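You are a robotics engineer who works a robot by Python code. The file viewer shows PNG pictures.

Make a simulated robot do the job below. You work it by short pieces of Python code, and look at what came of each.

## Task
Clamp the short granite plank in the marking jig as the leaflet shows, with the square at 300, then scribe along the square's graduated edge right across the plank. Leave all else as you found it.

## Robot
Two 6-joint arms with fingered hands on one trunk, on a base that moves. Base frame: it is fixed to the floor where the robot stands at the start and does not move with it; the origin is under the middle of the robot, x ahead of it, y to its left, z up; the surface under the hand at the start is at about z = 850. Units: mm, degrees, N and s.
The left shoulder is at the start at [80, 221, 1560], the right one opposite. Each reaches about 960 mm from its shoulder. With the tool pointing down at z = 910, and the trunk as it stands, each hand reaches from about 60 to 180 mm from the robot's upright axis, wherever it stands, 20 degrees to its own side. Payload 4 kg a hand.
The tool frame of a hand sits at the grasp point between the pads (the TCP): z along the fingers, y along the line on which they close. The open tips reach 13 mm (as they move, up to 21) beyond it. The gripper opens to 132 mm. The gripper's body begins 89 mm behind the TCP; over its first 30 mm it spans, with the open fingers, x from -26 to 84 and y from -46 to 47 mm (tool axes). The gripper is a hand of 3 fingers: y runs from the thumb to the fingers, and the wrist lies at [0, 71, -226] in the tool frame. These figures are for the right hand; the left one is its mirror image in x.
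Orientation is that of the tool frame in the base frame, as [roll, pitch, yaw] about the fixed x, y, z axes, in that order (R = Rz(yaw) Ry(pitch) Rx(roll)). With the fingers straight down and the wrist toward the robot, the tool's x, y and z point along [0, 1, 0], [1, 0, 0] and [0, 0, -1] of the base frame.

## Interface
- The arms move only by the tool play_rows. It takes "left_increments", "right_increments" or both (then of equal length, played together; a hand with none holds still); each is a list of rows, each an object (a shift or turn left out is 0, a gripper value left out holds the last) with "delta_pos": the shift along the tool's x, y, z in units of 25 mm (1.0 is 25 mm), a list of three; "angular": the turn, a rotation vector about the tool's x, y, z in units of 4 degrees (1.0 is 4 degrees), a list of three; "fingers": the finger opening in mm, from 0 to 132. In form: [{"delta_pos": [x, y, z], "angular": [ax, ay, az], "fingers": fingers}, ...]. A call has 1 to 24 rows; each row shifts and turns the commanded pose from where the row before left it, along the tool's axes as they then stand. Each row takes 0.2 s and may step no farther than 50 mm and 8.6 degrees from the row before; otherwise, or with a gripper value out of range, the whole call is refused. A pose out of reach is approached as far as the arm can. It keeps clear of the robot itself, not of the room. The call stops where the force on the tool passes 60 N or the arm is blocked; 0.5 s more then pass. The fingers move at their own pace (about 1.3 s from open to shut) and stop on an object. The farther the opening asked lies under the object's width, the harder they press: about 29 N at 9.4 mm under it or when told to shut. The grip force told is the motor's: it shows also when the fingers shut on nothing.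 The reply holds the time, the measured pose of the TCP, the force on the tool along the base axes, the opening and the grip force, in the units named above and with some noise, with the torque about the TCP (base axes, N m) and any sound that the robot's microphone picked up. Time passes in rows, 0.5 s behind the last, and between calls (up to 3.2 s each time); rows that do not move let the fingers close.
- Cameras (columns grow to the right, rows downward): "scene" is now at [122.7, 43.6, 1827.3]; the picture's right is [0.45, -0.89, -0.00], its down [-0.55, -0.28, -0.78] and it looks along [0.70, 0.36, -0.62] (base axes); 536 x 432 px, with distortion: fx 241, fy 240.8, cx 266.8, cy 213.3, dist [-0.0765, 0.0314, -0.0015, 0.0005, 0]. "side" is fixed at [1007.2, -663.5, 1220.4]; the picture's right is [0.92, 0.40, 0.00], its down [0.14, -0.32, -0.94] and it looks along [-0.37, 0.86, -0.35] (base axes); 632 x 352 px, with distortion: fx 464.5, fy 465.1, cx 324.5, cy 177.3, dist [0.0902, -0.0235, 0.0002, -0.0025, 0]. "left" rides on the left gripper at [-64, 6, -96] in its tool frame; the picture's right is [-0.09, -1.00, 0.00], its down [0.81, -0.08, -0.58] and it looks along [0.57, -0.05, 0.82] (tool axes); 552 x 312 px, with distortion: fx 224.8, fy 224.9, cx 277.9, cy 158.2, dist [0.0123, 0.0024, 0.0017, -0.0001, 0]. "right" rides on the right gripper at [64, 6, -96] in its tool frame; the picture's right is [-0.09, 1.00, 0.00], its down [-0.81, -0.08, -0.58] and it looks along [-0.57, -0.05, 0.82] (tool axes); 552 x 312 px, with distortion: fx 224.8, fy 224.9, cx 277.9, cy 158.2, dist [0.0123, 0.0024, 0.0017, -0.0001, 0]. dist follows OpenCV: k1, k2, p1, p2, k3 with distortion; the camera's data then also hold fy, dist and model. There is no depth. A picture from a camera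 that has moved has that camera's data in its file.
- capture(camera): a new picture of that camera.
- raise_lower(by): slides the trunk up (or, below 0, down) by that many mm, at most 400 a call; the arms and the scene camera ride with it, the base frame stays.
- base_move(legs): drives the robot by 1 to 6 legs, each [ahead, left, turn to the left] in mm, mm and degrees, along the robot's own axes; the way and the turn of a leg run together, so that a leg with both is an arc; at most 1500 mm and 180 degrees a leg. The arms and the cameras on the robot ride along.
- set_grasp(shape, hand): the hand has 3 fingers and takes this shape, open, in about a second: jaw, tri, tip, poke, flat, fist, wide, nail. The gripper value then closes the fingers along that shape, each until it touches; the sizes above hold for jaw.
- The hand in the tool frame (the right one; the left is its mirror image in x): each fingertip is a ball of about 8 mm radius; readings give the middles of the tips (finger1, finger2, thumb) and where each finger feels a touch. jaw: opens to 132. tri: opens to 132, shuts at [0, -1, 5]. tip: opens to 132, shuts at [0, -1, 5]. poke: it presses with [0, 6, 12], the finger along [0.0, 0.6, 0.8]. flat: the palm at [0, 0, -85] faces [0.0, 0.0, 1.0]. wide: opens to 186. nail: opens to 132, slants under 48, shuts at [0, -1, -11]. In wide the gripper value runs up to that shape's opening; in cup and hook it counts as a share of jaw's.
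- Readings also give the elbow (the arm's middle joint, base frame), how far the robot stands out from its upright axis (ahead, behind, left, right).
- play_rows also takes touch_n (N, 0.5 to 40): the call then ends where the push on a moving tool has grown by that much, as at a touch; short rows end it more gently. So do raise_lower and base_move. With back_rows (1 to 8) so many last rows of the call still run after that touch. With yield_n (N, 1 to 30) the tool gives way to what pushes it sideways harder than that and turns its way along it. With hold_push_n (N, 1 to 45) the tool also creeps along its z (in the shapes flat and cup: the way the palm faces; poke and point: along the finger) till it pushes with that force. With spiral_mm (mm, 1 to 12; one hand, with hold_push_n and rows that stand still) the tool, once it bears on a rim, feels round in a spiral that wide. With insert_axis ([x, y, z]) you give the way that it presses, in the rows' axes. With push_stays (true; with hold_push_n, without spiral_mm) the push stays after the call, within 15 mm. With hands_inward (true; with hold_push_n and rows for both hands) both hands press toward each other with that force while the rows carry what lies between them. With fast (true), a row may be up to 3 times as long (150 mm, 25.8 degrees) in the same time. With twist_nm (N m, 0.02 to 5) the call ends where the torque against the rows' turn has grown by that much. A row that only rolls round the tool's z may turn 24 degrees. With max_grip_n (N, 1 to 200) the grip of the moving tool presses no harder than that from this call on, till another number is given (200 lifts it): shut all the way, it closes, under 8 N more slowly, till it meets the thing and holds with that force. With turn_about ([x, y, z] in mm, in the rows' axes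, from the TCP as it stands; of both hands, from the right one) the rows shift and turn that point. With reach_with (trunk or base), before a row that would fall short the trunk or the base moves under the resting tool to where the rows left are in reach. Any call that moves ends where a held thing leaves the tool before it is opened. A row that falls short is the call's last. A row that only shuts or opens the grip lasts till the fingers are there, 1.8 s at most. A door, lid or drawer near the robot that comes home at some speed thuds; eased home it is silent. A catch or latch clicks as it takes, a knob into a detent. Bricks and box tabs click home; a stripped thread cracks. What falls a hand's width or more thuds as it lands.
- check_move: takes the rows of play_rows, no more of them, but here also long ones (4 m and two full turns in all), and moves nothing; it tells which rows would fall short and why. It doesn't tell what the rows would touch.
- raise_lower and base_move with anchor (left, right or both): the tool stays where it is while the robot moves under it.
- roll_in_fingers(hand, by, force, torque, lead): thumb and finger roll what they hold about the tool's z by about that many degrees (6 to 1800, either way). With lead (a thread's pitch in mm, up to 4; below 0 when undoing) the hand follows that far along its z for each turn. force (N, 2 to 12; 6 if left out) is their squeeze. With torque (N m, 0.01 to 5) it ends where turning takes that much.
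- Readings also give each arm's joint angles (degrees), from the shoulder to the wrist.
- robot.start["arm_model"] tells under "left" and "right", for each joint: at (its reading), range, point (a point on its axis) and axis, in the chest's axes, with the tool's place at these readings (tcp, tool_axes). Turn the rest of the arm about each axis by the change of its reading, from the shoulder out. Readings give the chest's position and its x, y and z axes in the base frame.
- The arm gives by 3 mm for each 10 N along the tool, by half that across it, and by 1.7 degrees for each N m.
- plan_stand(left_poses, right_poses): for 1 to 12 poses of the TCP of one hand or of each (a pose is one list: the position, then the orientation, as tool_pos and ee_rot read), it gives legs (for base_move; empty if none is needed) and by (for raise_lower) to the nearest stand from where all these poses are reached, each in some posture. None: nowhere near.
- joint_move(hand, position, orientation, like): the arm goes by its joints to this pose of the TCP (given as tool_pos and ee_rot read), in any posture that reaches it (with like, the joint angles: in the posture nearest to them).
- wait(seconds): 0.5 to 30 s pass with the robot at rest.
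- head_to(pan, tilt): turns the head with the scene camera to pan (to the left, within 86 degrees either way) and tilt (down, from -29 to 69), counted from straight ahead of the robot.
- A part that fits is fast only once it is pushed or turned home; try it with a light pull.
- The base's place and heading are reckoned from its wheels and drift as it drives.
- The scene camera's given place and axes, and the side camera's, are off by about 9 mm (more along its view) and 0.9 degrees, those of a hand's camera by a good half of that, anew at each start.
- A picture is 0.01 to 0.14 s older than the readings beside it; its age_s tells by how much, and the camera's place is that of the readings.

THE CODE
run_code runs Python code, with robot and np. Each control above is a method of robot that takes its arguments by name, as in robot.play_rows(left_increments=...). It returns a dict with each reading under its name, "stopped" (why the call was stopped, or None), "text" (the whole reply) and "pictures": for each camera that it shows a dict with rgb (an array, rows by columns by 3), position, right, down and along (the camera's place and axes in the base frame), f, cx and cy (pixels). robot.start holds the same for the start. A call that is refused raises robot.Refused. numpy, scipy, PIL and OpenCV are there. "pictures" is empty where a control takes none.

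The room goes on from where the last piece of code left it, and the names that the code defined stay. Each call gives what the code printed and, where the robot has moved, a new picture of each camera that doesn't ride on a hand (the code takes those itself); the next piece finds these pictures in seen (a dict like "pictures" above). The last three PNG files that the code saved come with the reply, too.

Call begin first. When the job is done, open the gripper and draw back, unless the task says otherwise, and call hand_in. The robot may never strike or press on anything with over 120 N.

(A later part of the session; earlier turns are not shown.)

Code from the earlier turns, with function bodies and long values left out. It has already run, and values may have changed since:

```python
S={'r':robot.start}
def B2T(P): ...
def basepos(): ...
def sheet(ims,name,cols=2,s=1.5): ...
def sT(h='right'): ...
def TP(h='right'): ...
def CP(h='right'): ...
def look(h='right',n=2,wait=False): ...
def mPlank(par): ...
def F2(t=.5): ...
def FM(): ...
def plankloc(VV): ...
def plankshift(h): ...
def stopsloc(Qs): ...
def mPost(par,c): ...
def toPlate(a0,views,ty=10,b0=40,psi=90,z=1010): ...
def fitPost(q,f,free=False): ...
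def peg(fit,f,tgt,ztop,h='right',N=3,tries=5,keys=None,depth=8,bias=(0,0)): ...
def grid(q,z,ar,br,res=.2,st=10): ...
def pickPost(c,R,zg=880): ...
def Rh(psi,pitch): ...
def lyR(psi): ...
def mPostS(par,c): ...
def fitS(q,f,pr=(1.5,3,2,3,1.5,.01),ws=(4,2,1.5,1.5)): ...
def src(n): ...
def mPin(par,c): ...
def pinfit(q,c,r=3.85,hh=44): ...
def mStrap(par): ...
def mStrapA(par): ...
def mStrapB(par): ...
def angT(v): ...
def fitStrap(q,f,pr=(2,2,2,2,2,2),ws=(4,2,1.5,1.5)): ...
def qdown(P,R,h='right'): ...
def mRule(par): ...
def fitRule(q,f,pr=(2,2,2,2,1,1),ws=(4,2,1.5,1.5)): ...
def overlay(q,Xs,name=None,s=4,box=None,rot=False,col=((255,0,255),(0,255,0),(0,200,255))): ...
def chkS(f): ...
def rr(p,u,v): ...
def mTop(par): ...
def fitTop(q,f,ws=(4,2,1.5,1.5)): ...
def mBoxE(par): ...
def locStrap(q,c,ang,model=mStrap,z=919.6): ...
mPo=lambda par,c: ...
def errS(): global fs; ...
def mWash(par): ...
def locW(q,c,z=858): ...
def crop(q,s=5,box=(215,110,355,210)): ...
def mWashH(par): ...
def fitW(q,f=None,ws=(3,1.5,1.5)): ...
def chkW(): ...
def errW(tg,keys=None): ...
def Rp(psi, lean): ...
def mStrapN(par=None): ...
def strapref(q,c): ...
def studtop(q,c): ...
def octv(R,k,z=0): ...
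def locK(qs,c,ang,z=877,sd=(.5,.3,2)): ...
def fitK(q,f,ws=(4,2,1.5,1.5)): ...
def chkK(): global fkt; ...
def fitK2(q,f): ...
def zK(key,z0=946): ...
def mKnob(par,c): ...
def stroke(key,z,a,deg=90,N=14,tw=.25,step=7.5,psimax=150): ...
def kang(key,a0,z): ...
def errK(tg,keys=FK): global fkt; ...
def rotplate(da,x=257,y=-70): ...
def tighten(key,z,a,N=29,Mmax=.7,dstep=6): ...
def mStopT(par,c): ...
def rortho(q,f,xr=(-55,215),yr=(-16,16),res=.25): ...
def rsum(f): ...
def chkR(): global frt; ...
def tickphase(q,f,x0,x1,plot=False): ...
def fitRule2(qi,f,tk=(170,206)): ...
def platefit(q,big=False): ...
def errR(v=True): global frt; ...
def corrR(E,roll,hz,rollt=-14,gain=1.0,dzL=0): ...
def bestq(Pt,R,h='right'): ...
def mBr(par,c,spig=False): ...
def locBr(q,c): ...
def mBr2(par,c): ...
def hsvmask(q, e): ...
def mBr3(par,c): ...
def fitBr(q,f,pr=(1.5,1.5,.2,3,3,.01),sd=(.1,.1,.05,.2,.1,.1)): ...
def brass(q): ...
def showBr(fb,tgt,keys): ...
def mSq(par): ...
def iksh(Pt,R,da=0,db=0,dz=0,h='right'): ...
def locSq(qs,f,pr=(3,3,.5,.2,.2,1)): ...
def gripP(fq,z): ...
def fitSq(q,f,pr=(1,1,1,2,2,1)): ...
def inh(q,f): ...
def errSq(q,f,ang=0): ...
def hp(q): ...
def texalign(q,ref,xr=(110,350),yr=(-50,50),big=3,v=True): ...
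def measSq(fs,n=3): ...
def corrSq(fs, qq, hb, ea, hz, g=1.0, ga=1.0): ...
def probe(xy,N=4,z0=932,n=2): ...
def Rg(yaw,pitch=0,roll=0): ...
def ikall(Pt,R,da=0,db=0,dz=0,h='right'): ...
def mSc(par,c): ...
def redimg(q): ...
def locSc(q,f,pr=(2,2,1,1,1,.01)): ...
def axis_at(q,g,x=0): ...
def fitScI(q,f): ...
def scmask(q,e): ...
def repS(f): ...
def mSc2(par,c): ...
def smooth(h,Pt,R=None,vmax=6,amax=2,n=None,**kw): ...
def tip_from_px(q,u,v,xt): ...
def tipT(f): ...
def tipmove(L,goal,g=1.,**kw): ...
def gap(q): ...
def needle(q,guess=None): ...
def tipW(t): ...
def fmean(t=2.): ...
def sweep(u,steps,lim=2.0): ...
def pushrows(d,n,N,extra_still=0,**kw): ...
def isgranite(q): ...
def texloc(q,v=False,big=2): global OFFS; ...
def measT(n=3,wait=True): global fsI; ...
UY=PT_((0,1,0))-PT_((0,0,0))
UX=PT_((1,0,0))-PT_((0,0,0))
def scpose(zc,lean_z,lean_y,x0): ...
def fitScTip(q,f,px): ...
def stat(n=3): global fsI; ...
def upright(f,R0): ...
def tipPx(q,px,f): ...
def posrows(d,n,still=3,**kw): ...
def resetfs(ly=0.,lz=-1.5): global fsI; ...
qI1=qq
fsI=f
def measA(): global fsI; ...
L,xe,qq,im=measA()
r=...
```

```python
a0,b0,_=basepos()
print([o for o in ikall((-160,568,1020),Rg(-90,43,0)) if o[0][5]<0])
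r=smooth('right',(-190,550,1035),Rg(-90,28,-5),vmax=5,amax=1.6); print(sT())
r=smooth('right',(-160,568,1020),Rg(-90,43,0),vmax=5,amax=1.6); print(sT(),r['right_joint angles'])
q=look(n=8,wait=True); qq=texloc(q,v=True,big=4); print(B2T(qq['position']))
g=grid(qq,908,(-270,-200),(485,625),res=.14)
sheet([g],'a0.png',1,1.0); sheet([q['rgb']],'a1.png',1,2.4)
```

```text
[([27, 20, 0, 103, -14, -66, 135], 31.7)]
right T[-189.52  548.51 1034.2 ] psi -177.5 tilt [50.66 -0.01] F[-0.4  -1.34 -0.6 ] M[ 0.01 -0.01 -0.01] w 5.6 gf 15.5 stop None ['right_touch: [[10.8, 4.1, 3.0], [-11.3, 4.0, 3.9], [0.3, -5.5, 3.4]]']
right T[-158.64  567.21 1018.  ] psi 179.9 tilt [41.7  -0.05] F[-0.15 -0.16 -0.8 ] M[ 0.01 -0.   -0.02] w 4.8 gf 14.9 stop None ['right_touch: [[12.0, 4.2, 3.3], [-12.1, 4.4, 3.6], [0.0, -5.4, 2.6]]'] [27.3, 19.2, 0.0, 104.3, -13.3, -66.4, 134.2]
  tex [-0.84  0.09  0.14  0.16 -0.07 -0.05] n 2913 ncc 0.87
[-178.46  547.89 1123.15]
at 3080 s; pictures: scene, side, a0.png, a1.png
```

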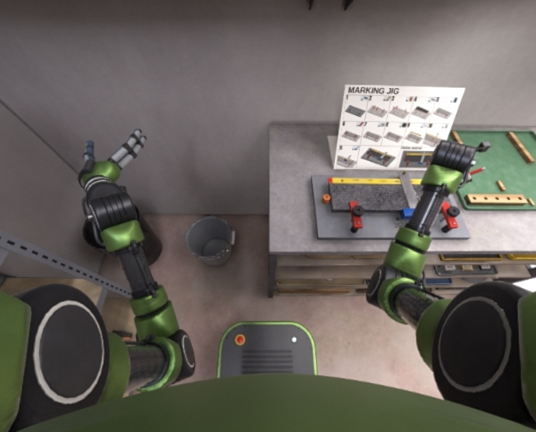

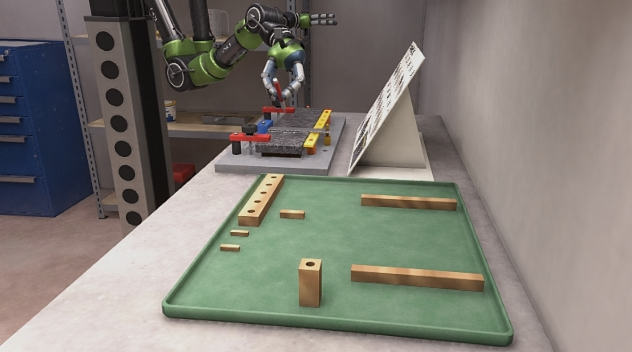

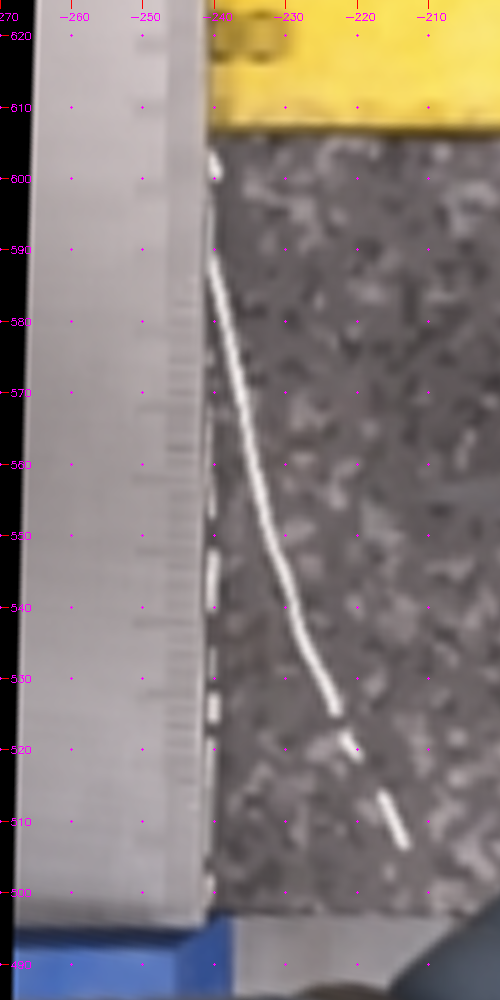

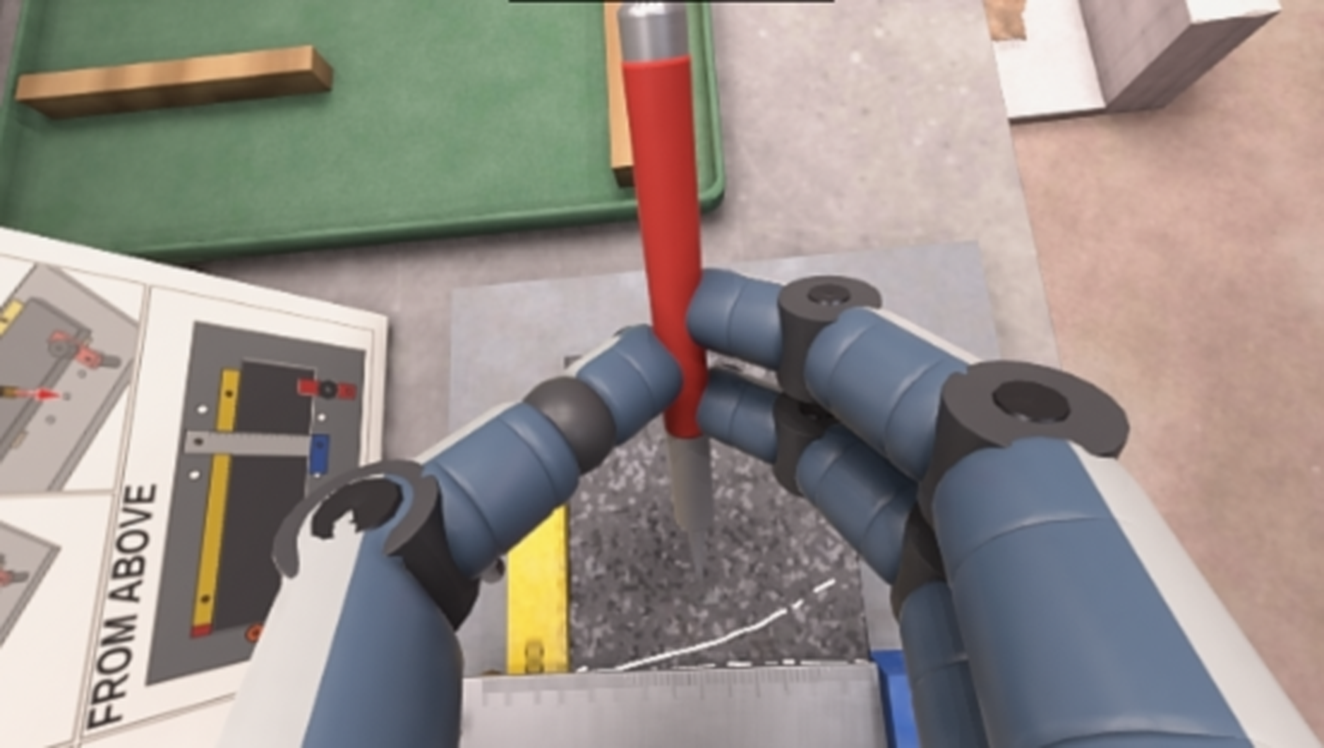

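```python
print([o for o in ikall((-130,568,1005),Rg(-90,58,0)) if o[0][5]<0])
r=smooth('right',(-130,568,1005),Rg(-90,58,0),vmax=5,amax=1.5); print(sT(),r['right_joint angles'])
q=look(n=8,wait=True); qq=texloc(q,v=True,big=4); print(B2T(qq['position'])); qI2=qq
g=grid(qq,908,(-260,-210),(485,625),res=.14)
sheet([g,grid(qI1,908,(-260,-210),(485,625),res=.14)],'a0.png',2,1.0); sheet([q['rgb']],'a1.png',1,2.4)
fsI=fitScI(q,fsI); repS(fsI)
```

```text
[([34, 27, 0, 97, 1, -74, 134], 37.6)]
right T[-129.4   567.31 1005.1 ] psi 179.7 tilt [30.62 -0.21] F[-0.36  0.21  0.2 ] M[0.   0.01 0.01] w 5.4 gf 15.0 stop None ['right_touch: [[11.6, 3.9, 3.3], [-11.8, 3.8, 4.2], [0.3, -5.0, 3.3]]'] [34.8, 25.9, 0.0, 97.9, 1.3, -74.2, 134.1]
  tex [ 0.79 -0.07 -0.21 -0.11  0.07  0.05] n 3407 ncc 0.81
[-120.33  549.27 1111.63]
  axis at x=0 [-0.75  4.14] lean y,z [ 0.21 -2.71] x0 -16.52 med 0.10 inl 0.98 n 48 sd [0.07 0.2  0.15 0.5  0.08] w 5.4 gf 14.9
at 3084 s; pictures: scene, side, a0.png, a1.png
```

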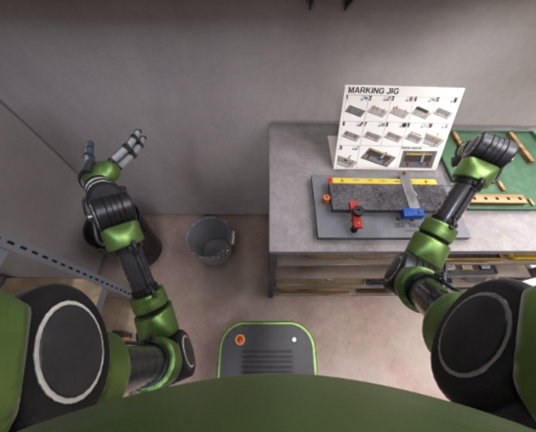

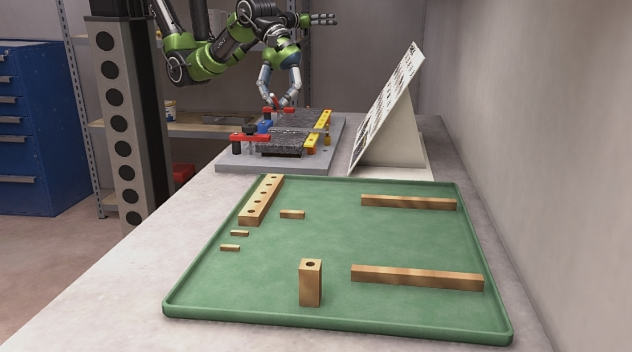

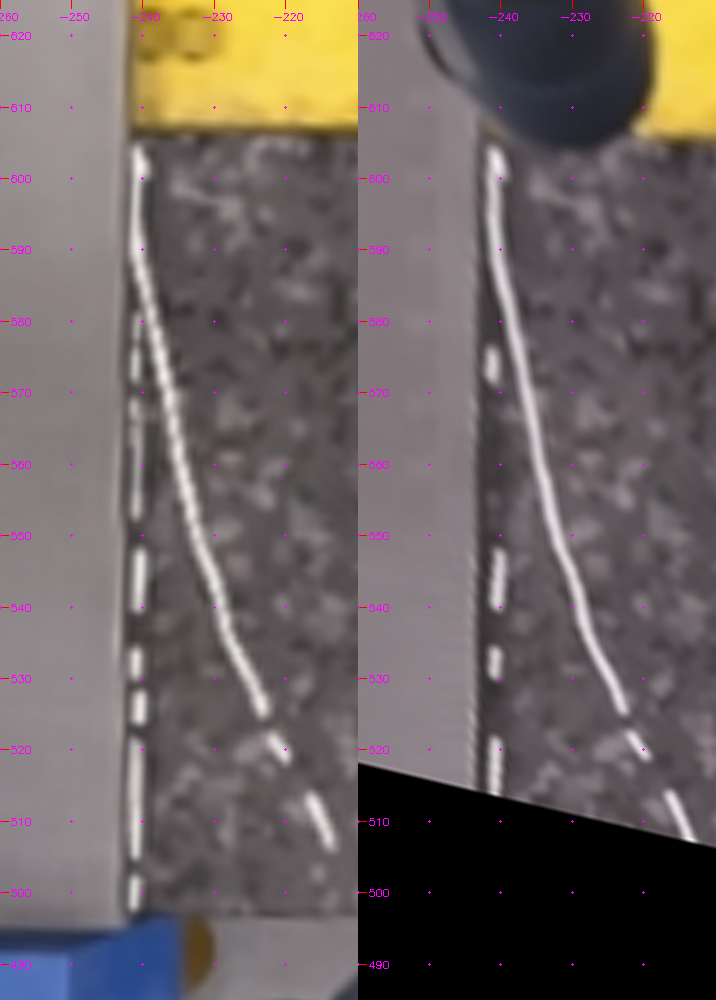

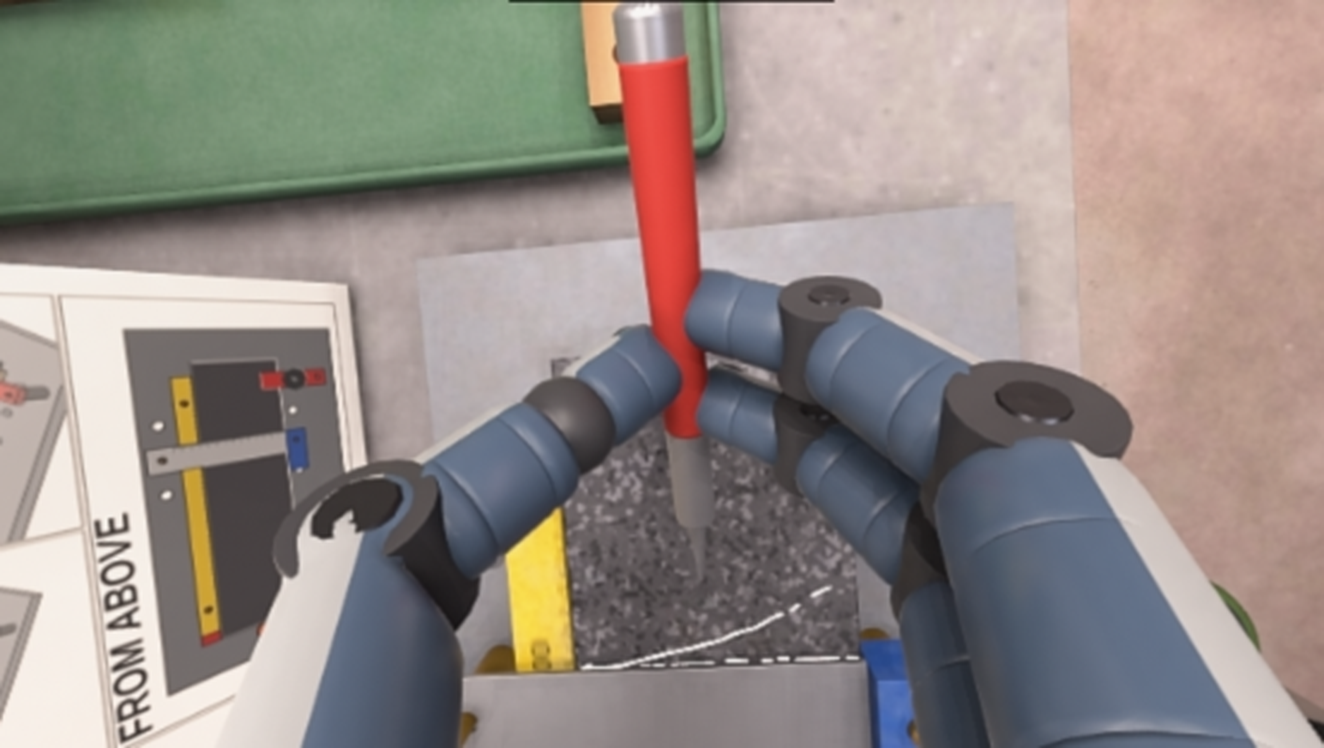

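```python
RS=Rg(-90,13,-12.5)
r=smooth('right',(-175,585,1025),Rg(-90,36,-5),vmax=5,amax=1.5); print(sT())
r=smooth('right',(-215,620,1012),RS,vmax=5,amax=1.5); print(sT())
L,xe,qq,im=measA()
ims=[]
tipmove(L,(304,52,918),vmax=3); L,xe,qq,im=measT()
tipmove(L,(xe+3,53.3,912.2),vmax=2); L,xe,qq,im=measT(); ims.append(im)
tipmove(L,(xe+2.4,53.5,909.8),vmax=1.); L,xe,qq,im=measT(); ims.append(im)
sheet(ims,'a0.png',2,1.0)
```

```text
right T[-175.82  584.19 1023.5 ] psi -176.7 tilt [46.3   0.18] F[-0.55  0.27 -0.2 ] M[0.02 0.01 0.04] w 3.3 gf 14.9 stop None ['right_touch: [[11.9, 3.1, 4.3], [-11.3, 4.7, 4.1], [-0.4, -5.3, 2.6]]']
right T[-213.2   619.98 1010.4 ] psi -177.4 tilt [55.84 -0.18] F[ 0.42 -0.33 -0.5 ] M[-0.02  0.01 -0.02] w 3.9 gf 15.2 stop None ['right_touch: [[12.3, 5.8, 4.3], [-11.4, 4.1, 3.1], [0.0, -4.9, 2.8]]']
tip [316.57  38.33 937.55] edge 299.18 (31) dy -0.75 x0 -16.58 leanz -1.5 ncc 0.76 F [ 0.08  0.02 -0.32] TCP [-213.29  620.01 1010.4 ]
  axis at x=0 [-0.54  4.55] lean y,z [ 0.77 -1.54] x0 -16.58 med 0.12 inl 0.94 n 49 sd [0.07 0.2  0.14 0.53 0.1 ] w 3.9 gf 14.3
tip [302.77  52.12 917.84] edge 299.33 (25) dy -0.64 x0 -16.46 leanz -2.0 ncc 0.64 F [-0.47 -0.05 -0.45] TCP [-227.    632.52  990.5 ]
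tip [301.51  53.01 912.03] edge 299.50 (24) dy -0.67 x0 -16.50 leanz -1.8 ncc 0.75 F [-0.09 -0.28 -0.36] TCP [-228.65  633.63  984.6 ]
tip [302.61  52.17 910.48] edge 299.50 (25) dy 0.32 x0 -16.41 leanz -2.6 ncc 0.77 F [-0.28 -0.   -0.77] TCP [-228.46  635.35  983.3 ]
at 3101 s; pictures: scene, side, a0.png
```

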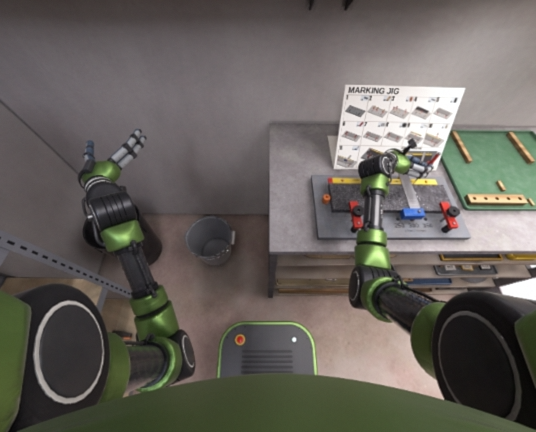

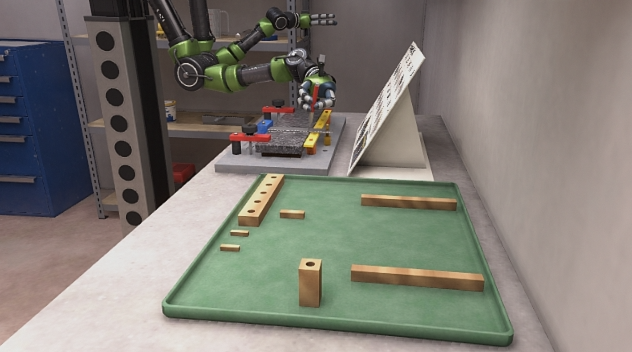

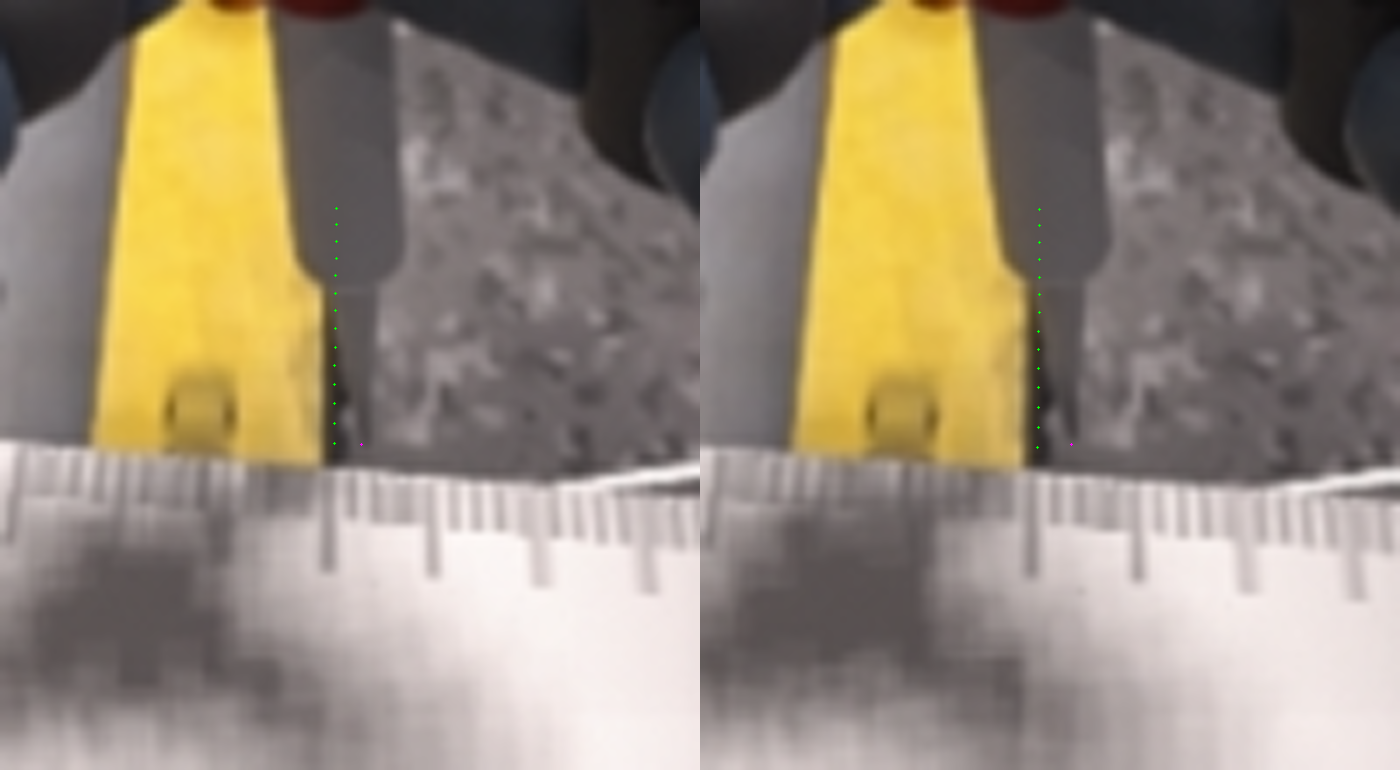

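```python
ims=[]
tipmove(L,(xe+1.8,53.0,909.0),vmax=1.); L,xe,qq,im=measT(); ims.append(im)
if L[0]-xe>1.0 and (L[2]<910.2 or S['r']['right_mean force'][2]>0.3):
    tipmove(L,(xe+0.2,53.0,max(min(L[2],909.0),L[2]-.5)),vmax=1.); L,xe,qq,im=measT(); ims.append(im)
sheet(ims,'a0.png',2,1.0); repS(fsI)
```

```text
tip [301.35  54.01 910.58] edge 299.16 (24) dy 0.23 x0 -16.44 leanz -2.5 ncc 0.65 F [ 0.03  0.13 -0.27] TCP [-227.61  635.41  983.1 ]
  axis at x=0 [-0.53  4.28] lean y,z [ 0.06 -2.47] x0 -16.44 med 0.12 inl 0.94 n 47 sd [0.08 0.2  0.15 0.51 0.1 ] w 3.9 gf 14.6
at 3103 s; pictures: scene, side, a0.png
```

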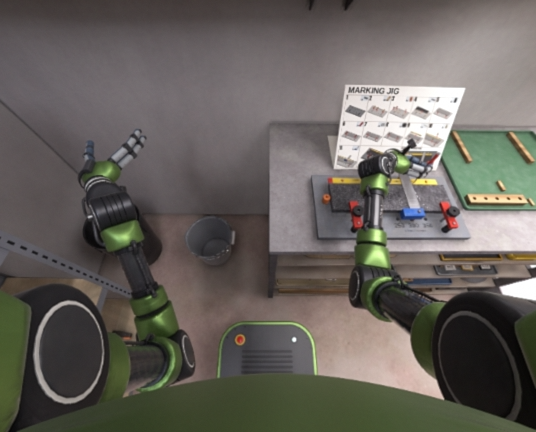

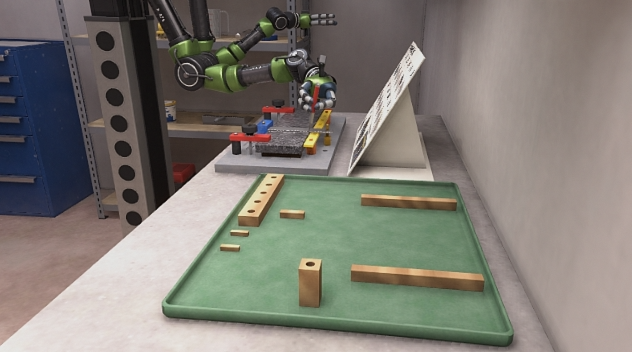

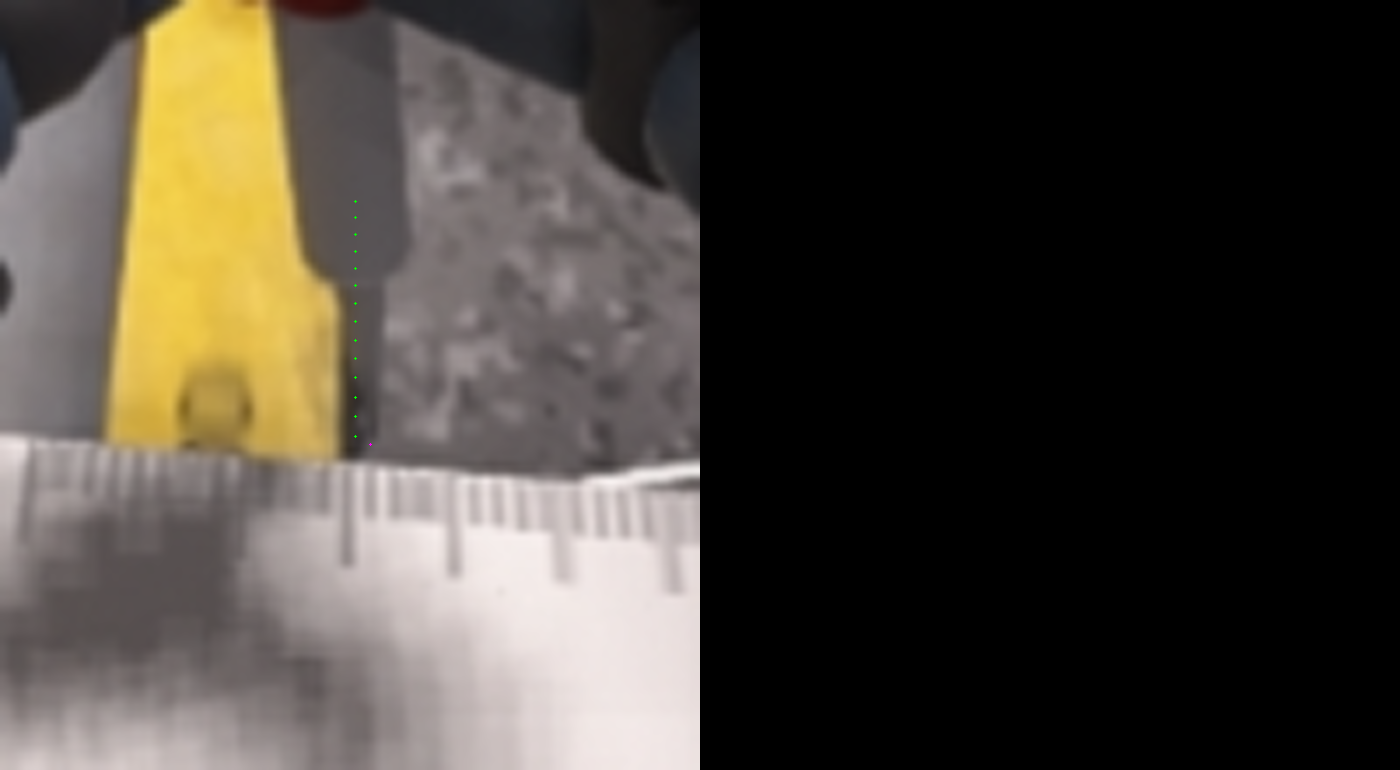

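```python
ims=[]
for i in range(3):
    Fz=S['r']['right_mean force'][2]
    if Fz>0.3 or (L[2]<909.7 and L[0]-xe<1.0 and 52.2<L[1]<53.6): break
    tipmove(L,(xe+(1.3 if L[2]>910.2 else .3),53.0,909.0),vmax=1.); L,xe,qq,im=measT(); ims.append(im)
sheet(ims[-2:],'a0.png',2,1.0); repS(fsI)
```

```text
tip [300.61  52.46 908.72] edge 299.25 (25) dy 0.33 x0 -16.39 leanz -2.7 ncc 0.61 F [ 0.08  0.03 -0.55] TCP [-229.24  634.12  981.3 ]
tip [300.    52.7  908.69] edge 299.33 (25) dy 0.34 x0 -16.44 leanz -2.5 ncc 0.75 F [-0.18 -0.22 -0.1 ] TCP [-230.43  634.68  981.2 ]
  axis at x=0 [-0.48  4.32] lean y,z [ 0.01 -2.53] x0 -16.44 med 0.10 inl 0.94 n 48 sd [0.08 0.21 0.15 0.51 0.11] w 3.9 gf 14.9
at 3105 s; pictures: scene, side, a0.png
```

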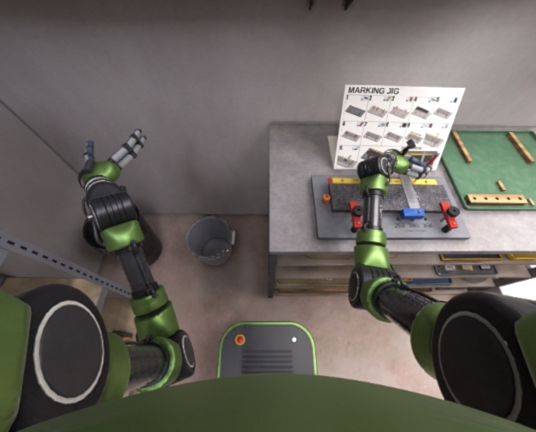

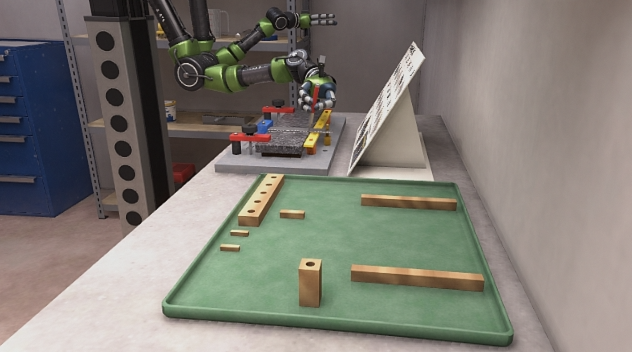

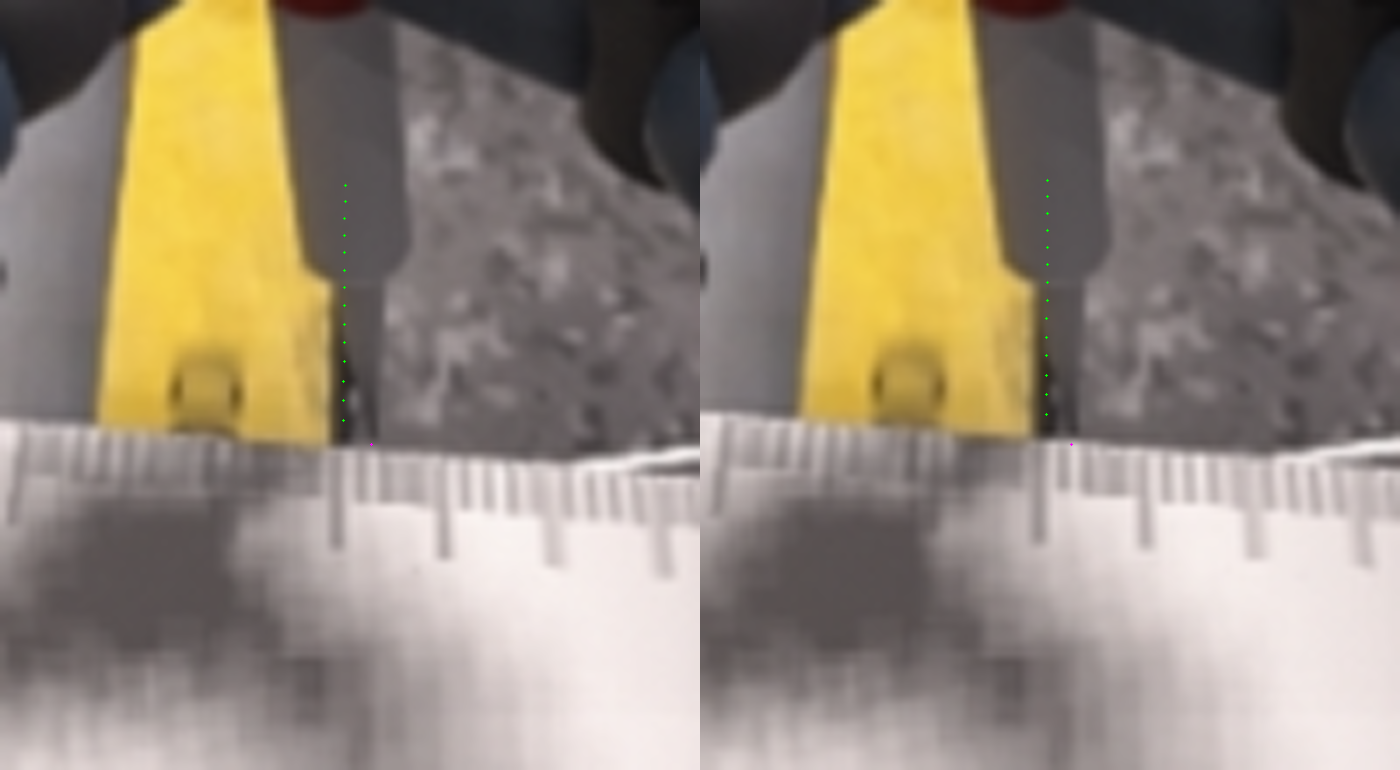

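```python
r=pushrows(UY*.5-UX*.3,2,3.0,6); print(B2T(r['right_force']),TP())
L,xe,qq,im0=measT()
if L[2]>905.5 and L[1]<54.6:
    r=pushrows(-UY*20,15,4.2,0)
    print(r['stopped'], r.get('right_touch'), B2T(r['right_force']))
    L,xe,qq,im=measA()
sheet([im0,im],'a0.png',2,1.0)
```

```text
[ 0.42 -0.33  2.1 ] [-229.96  634.86  979.7 ]
tip [299.72  49.67 907.33] edge 299.08 (26) dy 3.73 x0 -16.27 leanz -2.5 ncc 0.58 F [0.71 0.76 2.89] TCP [-229.83  634.61  979.6 ]
None [[12.4, 6.4, 4.3], [-10.6, 3.8, 4.3], [1.1, -5.0, 4.1]] [1.07 2.19 4.3 ]
tip [299.94  42.82 905.63] edge 298.49 (30) dy -9.08 x0 -16.08 leanz 0.1 ncc 0.71 F [0.89 1.85 3.59] TCP [-230.09  615.39  980.9 ]
  axis at x=0 [-0.5   4.86] lean y,z [7.12 0.05] x0 -16.08 med 0.13 inl 0.92 n 50 sd [0.08 0.19 0.13 0.57 0.13] w 3.8 gf 15.0
at 3112 s; pictures: scene, side, a0.png
```

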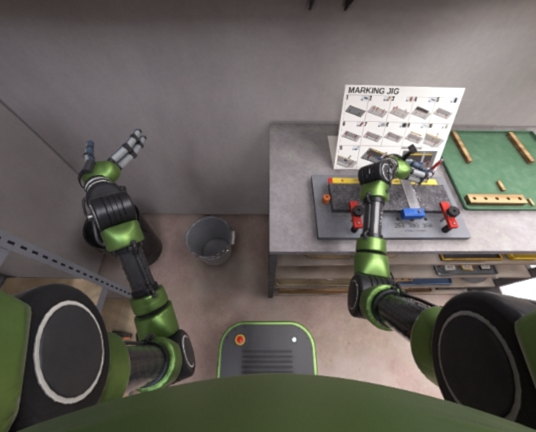

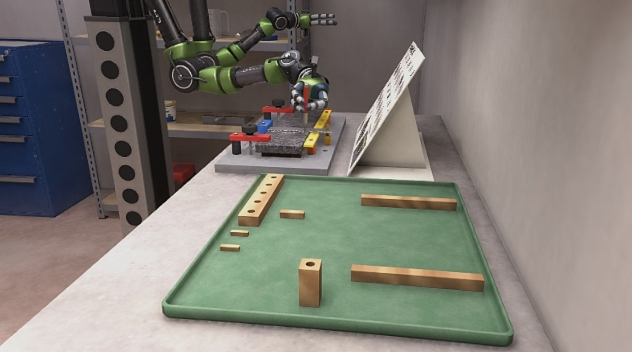

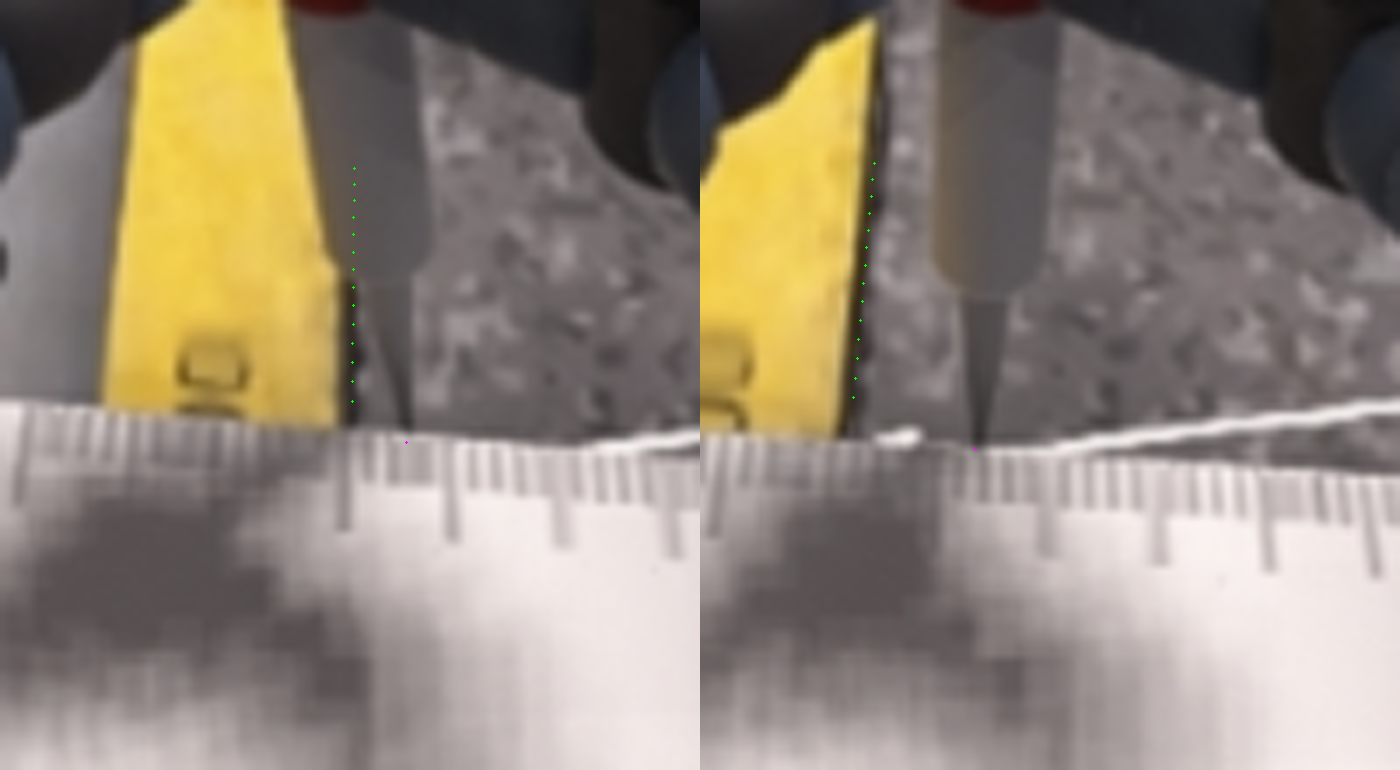

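```python
r=pushrows(-UY*31-UX*.5,24,4.4,0)
print(r['stopped'], r.get('right_touch'), B2T(r['right_force']))
L,xe,qq,im=measA()
sheet([im],'a0.png',1,1.0)
```

```text
None [[11.9, 5.8, 5.3], [-10.4, 1.3, 3.5], [-0.5, -6.2, 3.2]] [1.3  1.91 4.8 ]
tip [300.09  14.19 905.12] edge 298.83 (31) dy -11.67 x0 -16.06 leanz 1.9 ncc 0.51 F [1.38 2.32 4.74] TCP [-229.53  584.56  978.9 ]
  axis at x=0 [-1.    5.71] lean y,z [8.55 1.9 ] x0 -16.06 med 0.14 inl 0.90 n 49 sd [0.08 0.21 0.12 0.62 0.17] w 3.6 gf 15.1
at 3117 s; pictures: scene, side, a0.png
```

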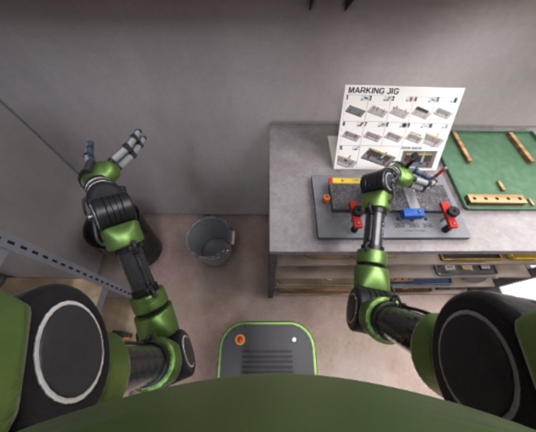

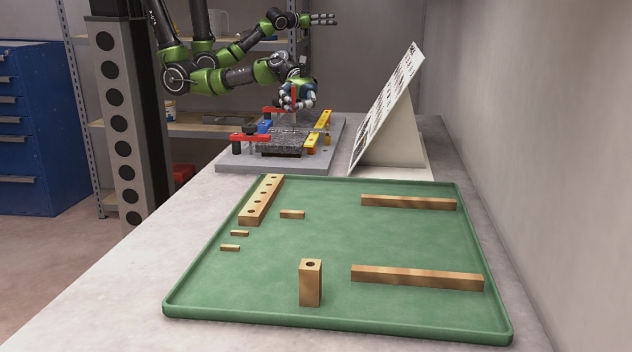

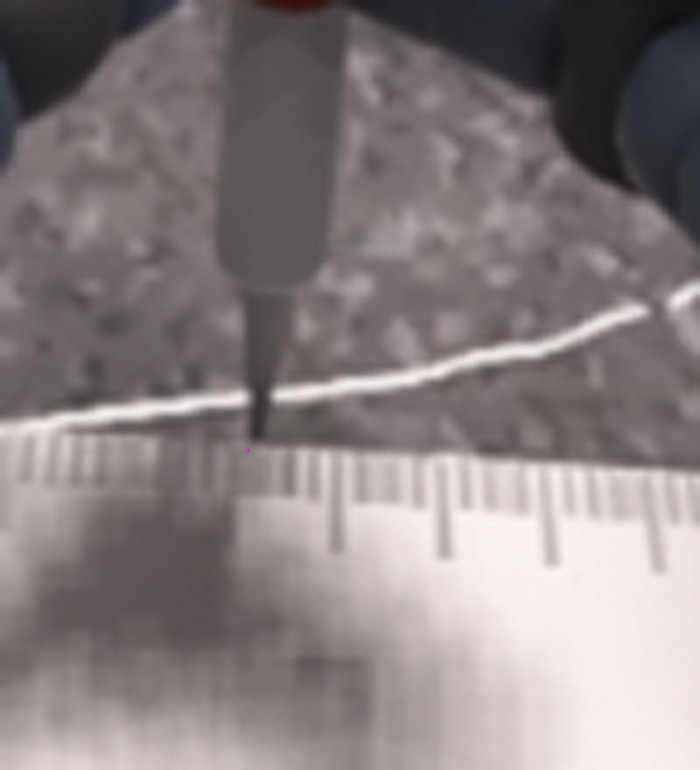

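```python
r=pushrows(-UY*21-UX*1.0,18,4.2,0)
print(r['stopped'], r.get('right_touch'), B2T(r['right_force']))
L,xe,qq,im=measA()
sheet([im],'a0.png',1,1.0)
```

```text
None [[12.4, 4.8, 4.1], [-11.1, 2.5, 4.9], [0.1, -4.5, 3.6]] [0.66 1.16 4.3 ]
tip [297.47  -9.92 906.62] edge 298.64 (31) dy -8.53 x0 -15.86 leanz -0.6 ncc 0.51 F [1.29 1.66 4.57] TCP [-232.6   563.26  981.5 ]
  axis at x=0 [-1.11  6.02] lean y,z [ 6.46 -0.56] x0 -15.86 med 0.14 inl 0.98 n 48 sd [0.08 0.22 0.13 0.56 0.13] w 3.7 gf 15.6
at 3122 s; pictures: scene, side, a0.png
```

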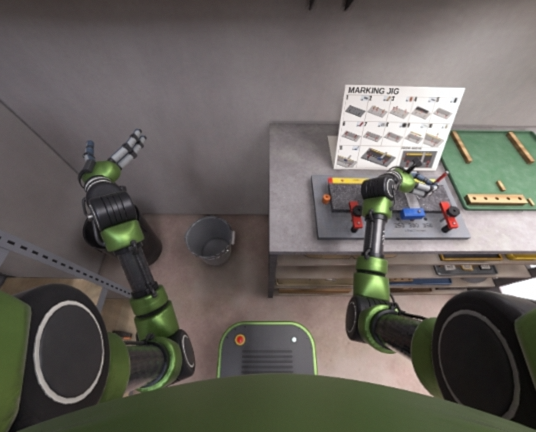

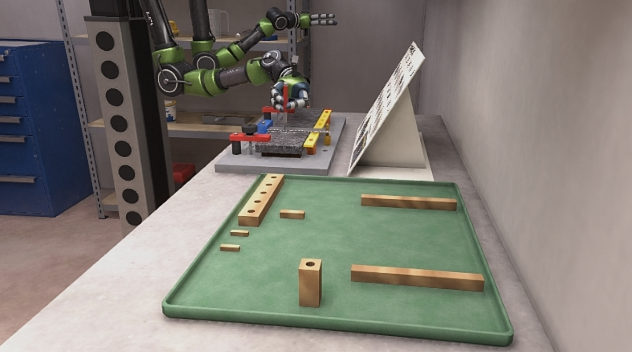

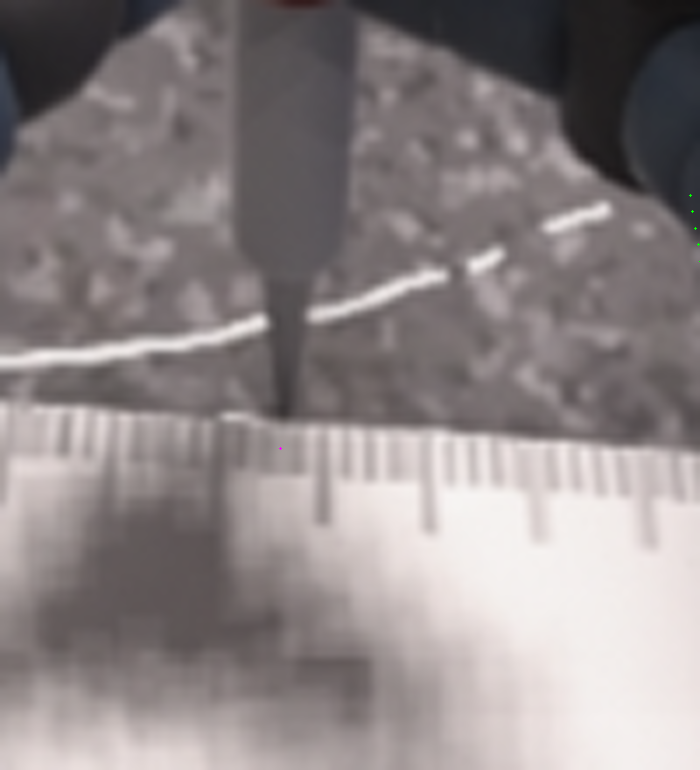

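```python
r=pushrows(-UY*26+UX*0.8,22,4.2,0)
print(r['stopped'], r.get('right_touch'), B2T(r['right_force']))
L,xe,qq,im=measA()
sheet([im],'a0.png',1,1.0)
```

```text
None [[11.6, 4.6, 4.1], [-10.6, 3.1, 4.5], [-0.2, -5.6, 3.8]] [0.63 2.84 4.9 ]
tip [298.85 -38.28 905.62] edge 299.08 (21) dy -6.59 x0 -15.63 leanz -0.5 ncc 0.67 F [0.83 2.4  5.31] TCP [-231.27  536.79  980.2 ]
  axis at x=0 [-1.48  6.61] lean y,z [ 4.71 -0.55] x0 -15.63 med 0.12 inl 0.98 n 47 sd [0.08 0.2  0.13 0.56 0.12] w 3.4 gf 15.2
at 3127 s; pictures: scene, side, a0.png
```

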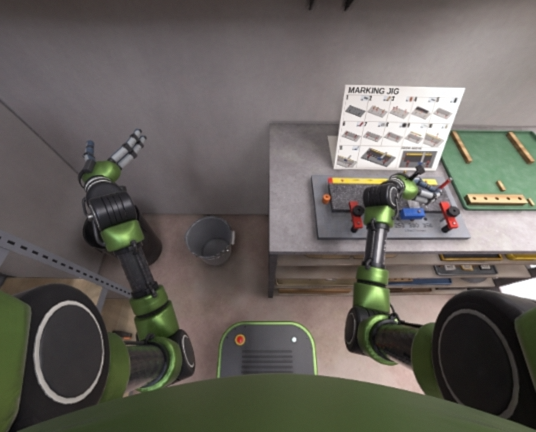

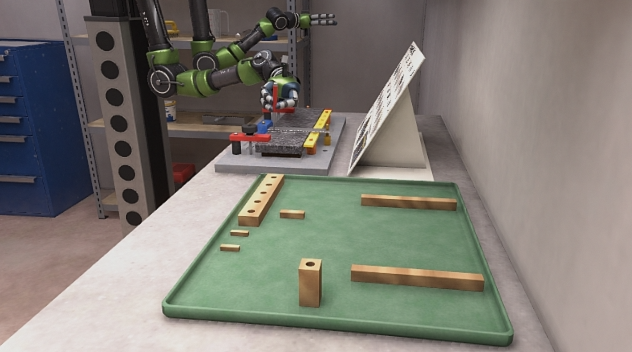

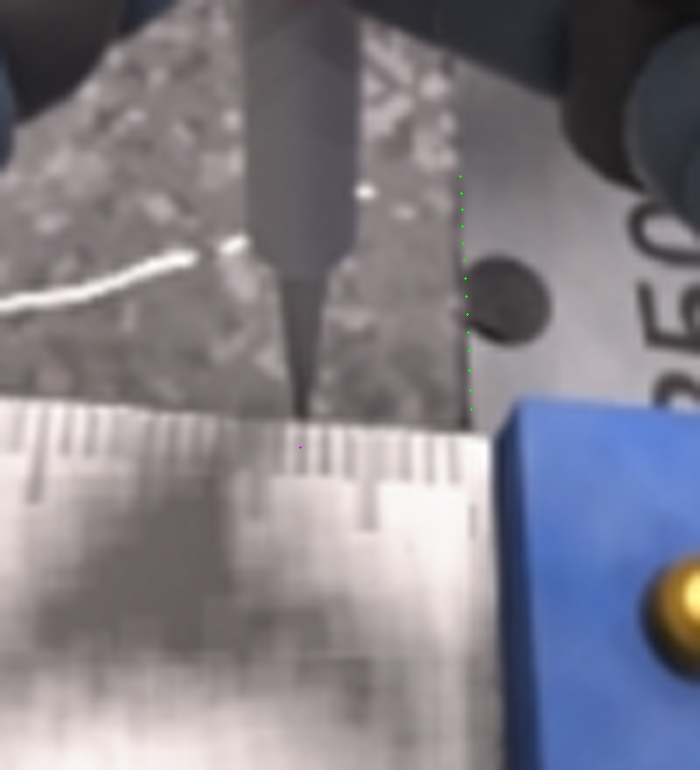

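```python
r=pushrows(-UY*11.5+UX*0.5,11,4.2,0)
print(r['stopped'], r.get('right_touch'), B2T(r['right_force']))
L,xe,qq,im=measA()
sheet([im],'a0.png',1,1.0)
```

```text
None [[11.4, 4.3, 3.7], [-10.6, 2.7, 4.9], [-0.4, -6.1, 3.5]] [1.76 1.36 3.4 ]
tip [297.82 -51.78 906.43] edge 298.91 (15) dy -4.74 x0 -15.80 leanz -0.6 ncc 0.75 F [0.66 1.69 3.07] TCP [-232.56  524.34  980.4 ]
  axis at x=0 [-1.44  6.9 ] lean y,z [ 3.29 -0.57] x0 -15.80 med 0.12 inl 0.96 n 47 sd [0.08 0.27 0.13 0.56 0.12] w 3.1 gf 14.9
at 3130 s; pictures: scene, side, a0.png
```

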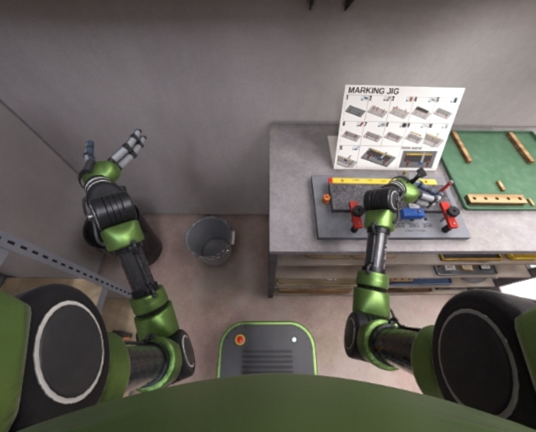

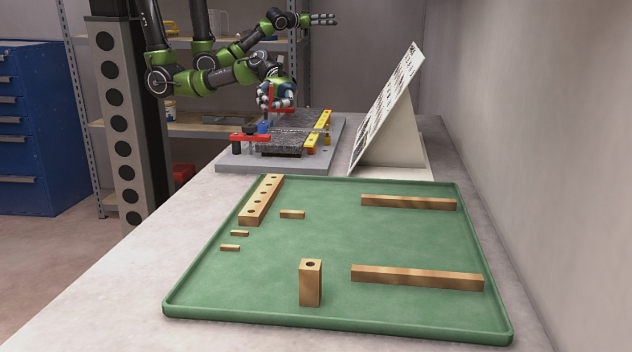

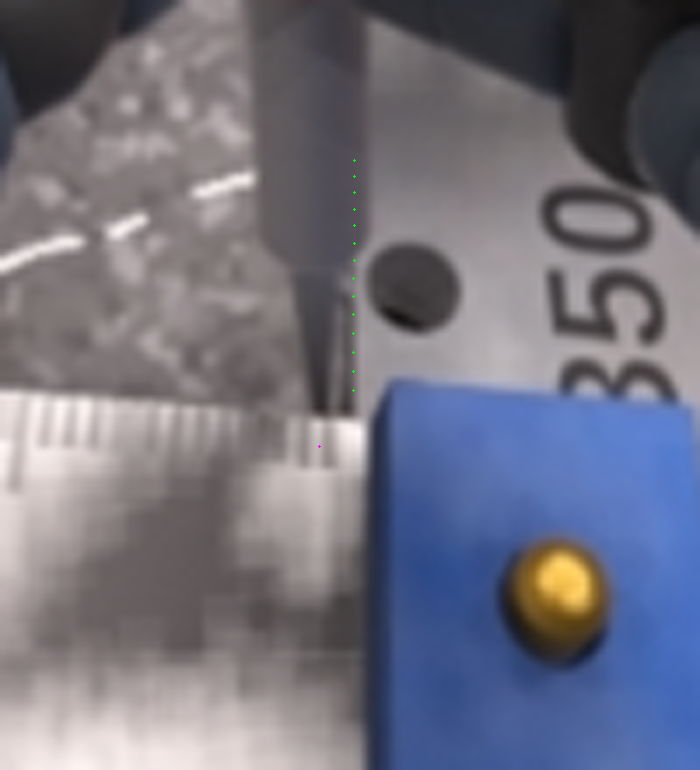

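```python
r=posrows(-UY*3+UX*.5+np.array([0,0,.6]),6); print(r.get('right_mean force'))
r=posrows(UX*.5+np.array([0,0,2.]),6); print(r.get('right_mean force'))
if r['right_mean force'][2]>0.5:
    r=posrows(np.array([0,0,1.5]),6); print(r.get('right_mean force'))
r=smooth('right',CP()+UX*4+np.array([0,0,6.]),vmax=2)
r=smooth('right',CP()+np.array([0,0,45.]),vmax=5); print(sT())
q=look(n=3,wait=True); f=resetfs(0,-1.5); f['t'][2]=6.5
for i in range(3): f=fitScI(q,f)
repS(f); fsI=f; print(S['r']['right_fingertips'])
sheet([q['rgb']],'a0.png',1,2.0)
```

```text
[-0.03, 0.3, -0.75]
[0.18, 0.21, -0.68]
right T[-226.77  522.73 1032.9 ] psi -177.3 tilt [55.85 -0.08] F[0.15 0.16 0.1 ] M[0.   0.01 0.03] w 3.3 gf 15.4 stop None ['right_touch: [[10.7, 3.1, 4.4], [-12.8, 3.5, 5.4], [-0.6, -5.6, 3.8]]']
  axis at x=0 [-1.3  6.7] lean y,z [-1.59 -2.88] x0 -16.07 med 0.12 inl 0.93 n 46 sd [0.08 0.26 0.16 0.55 0.1 ] w 3.3 gf 15.0
[[11.8, 6.0, 3.5], [-11.8, 7.2, 4.9], [0.5, -8.4, 2.5]]
at 3139 s; pictures: scene, side, a0.png
```

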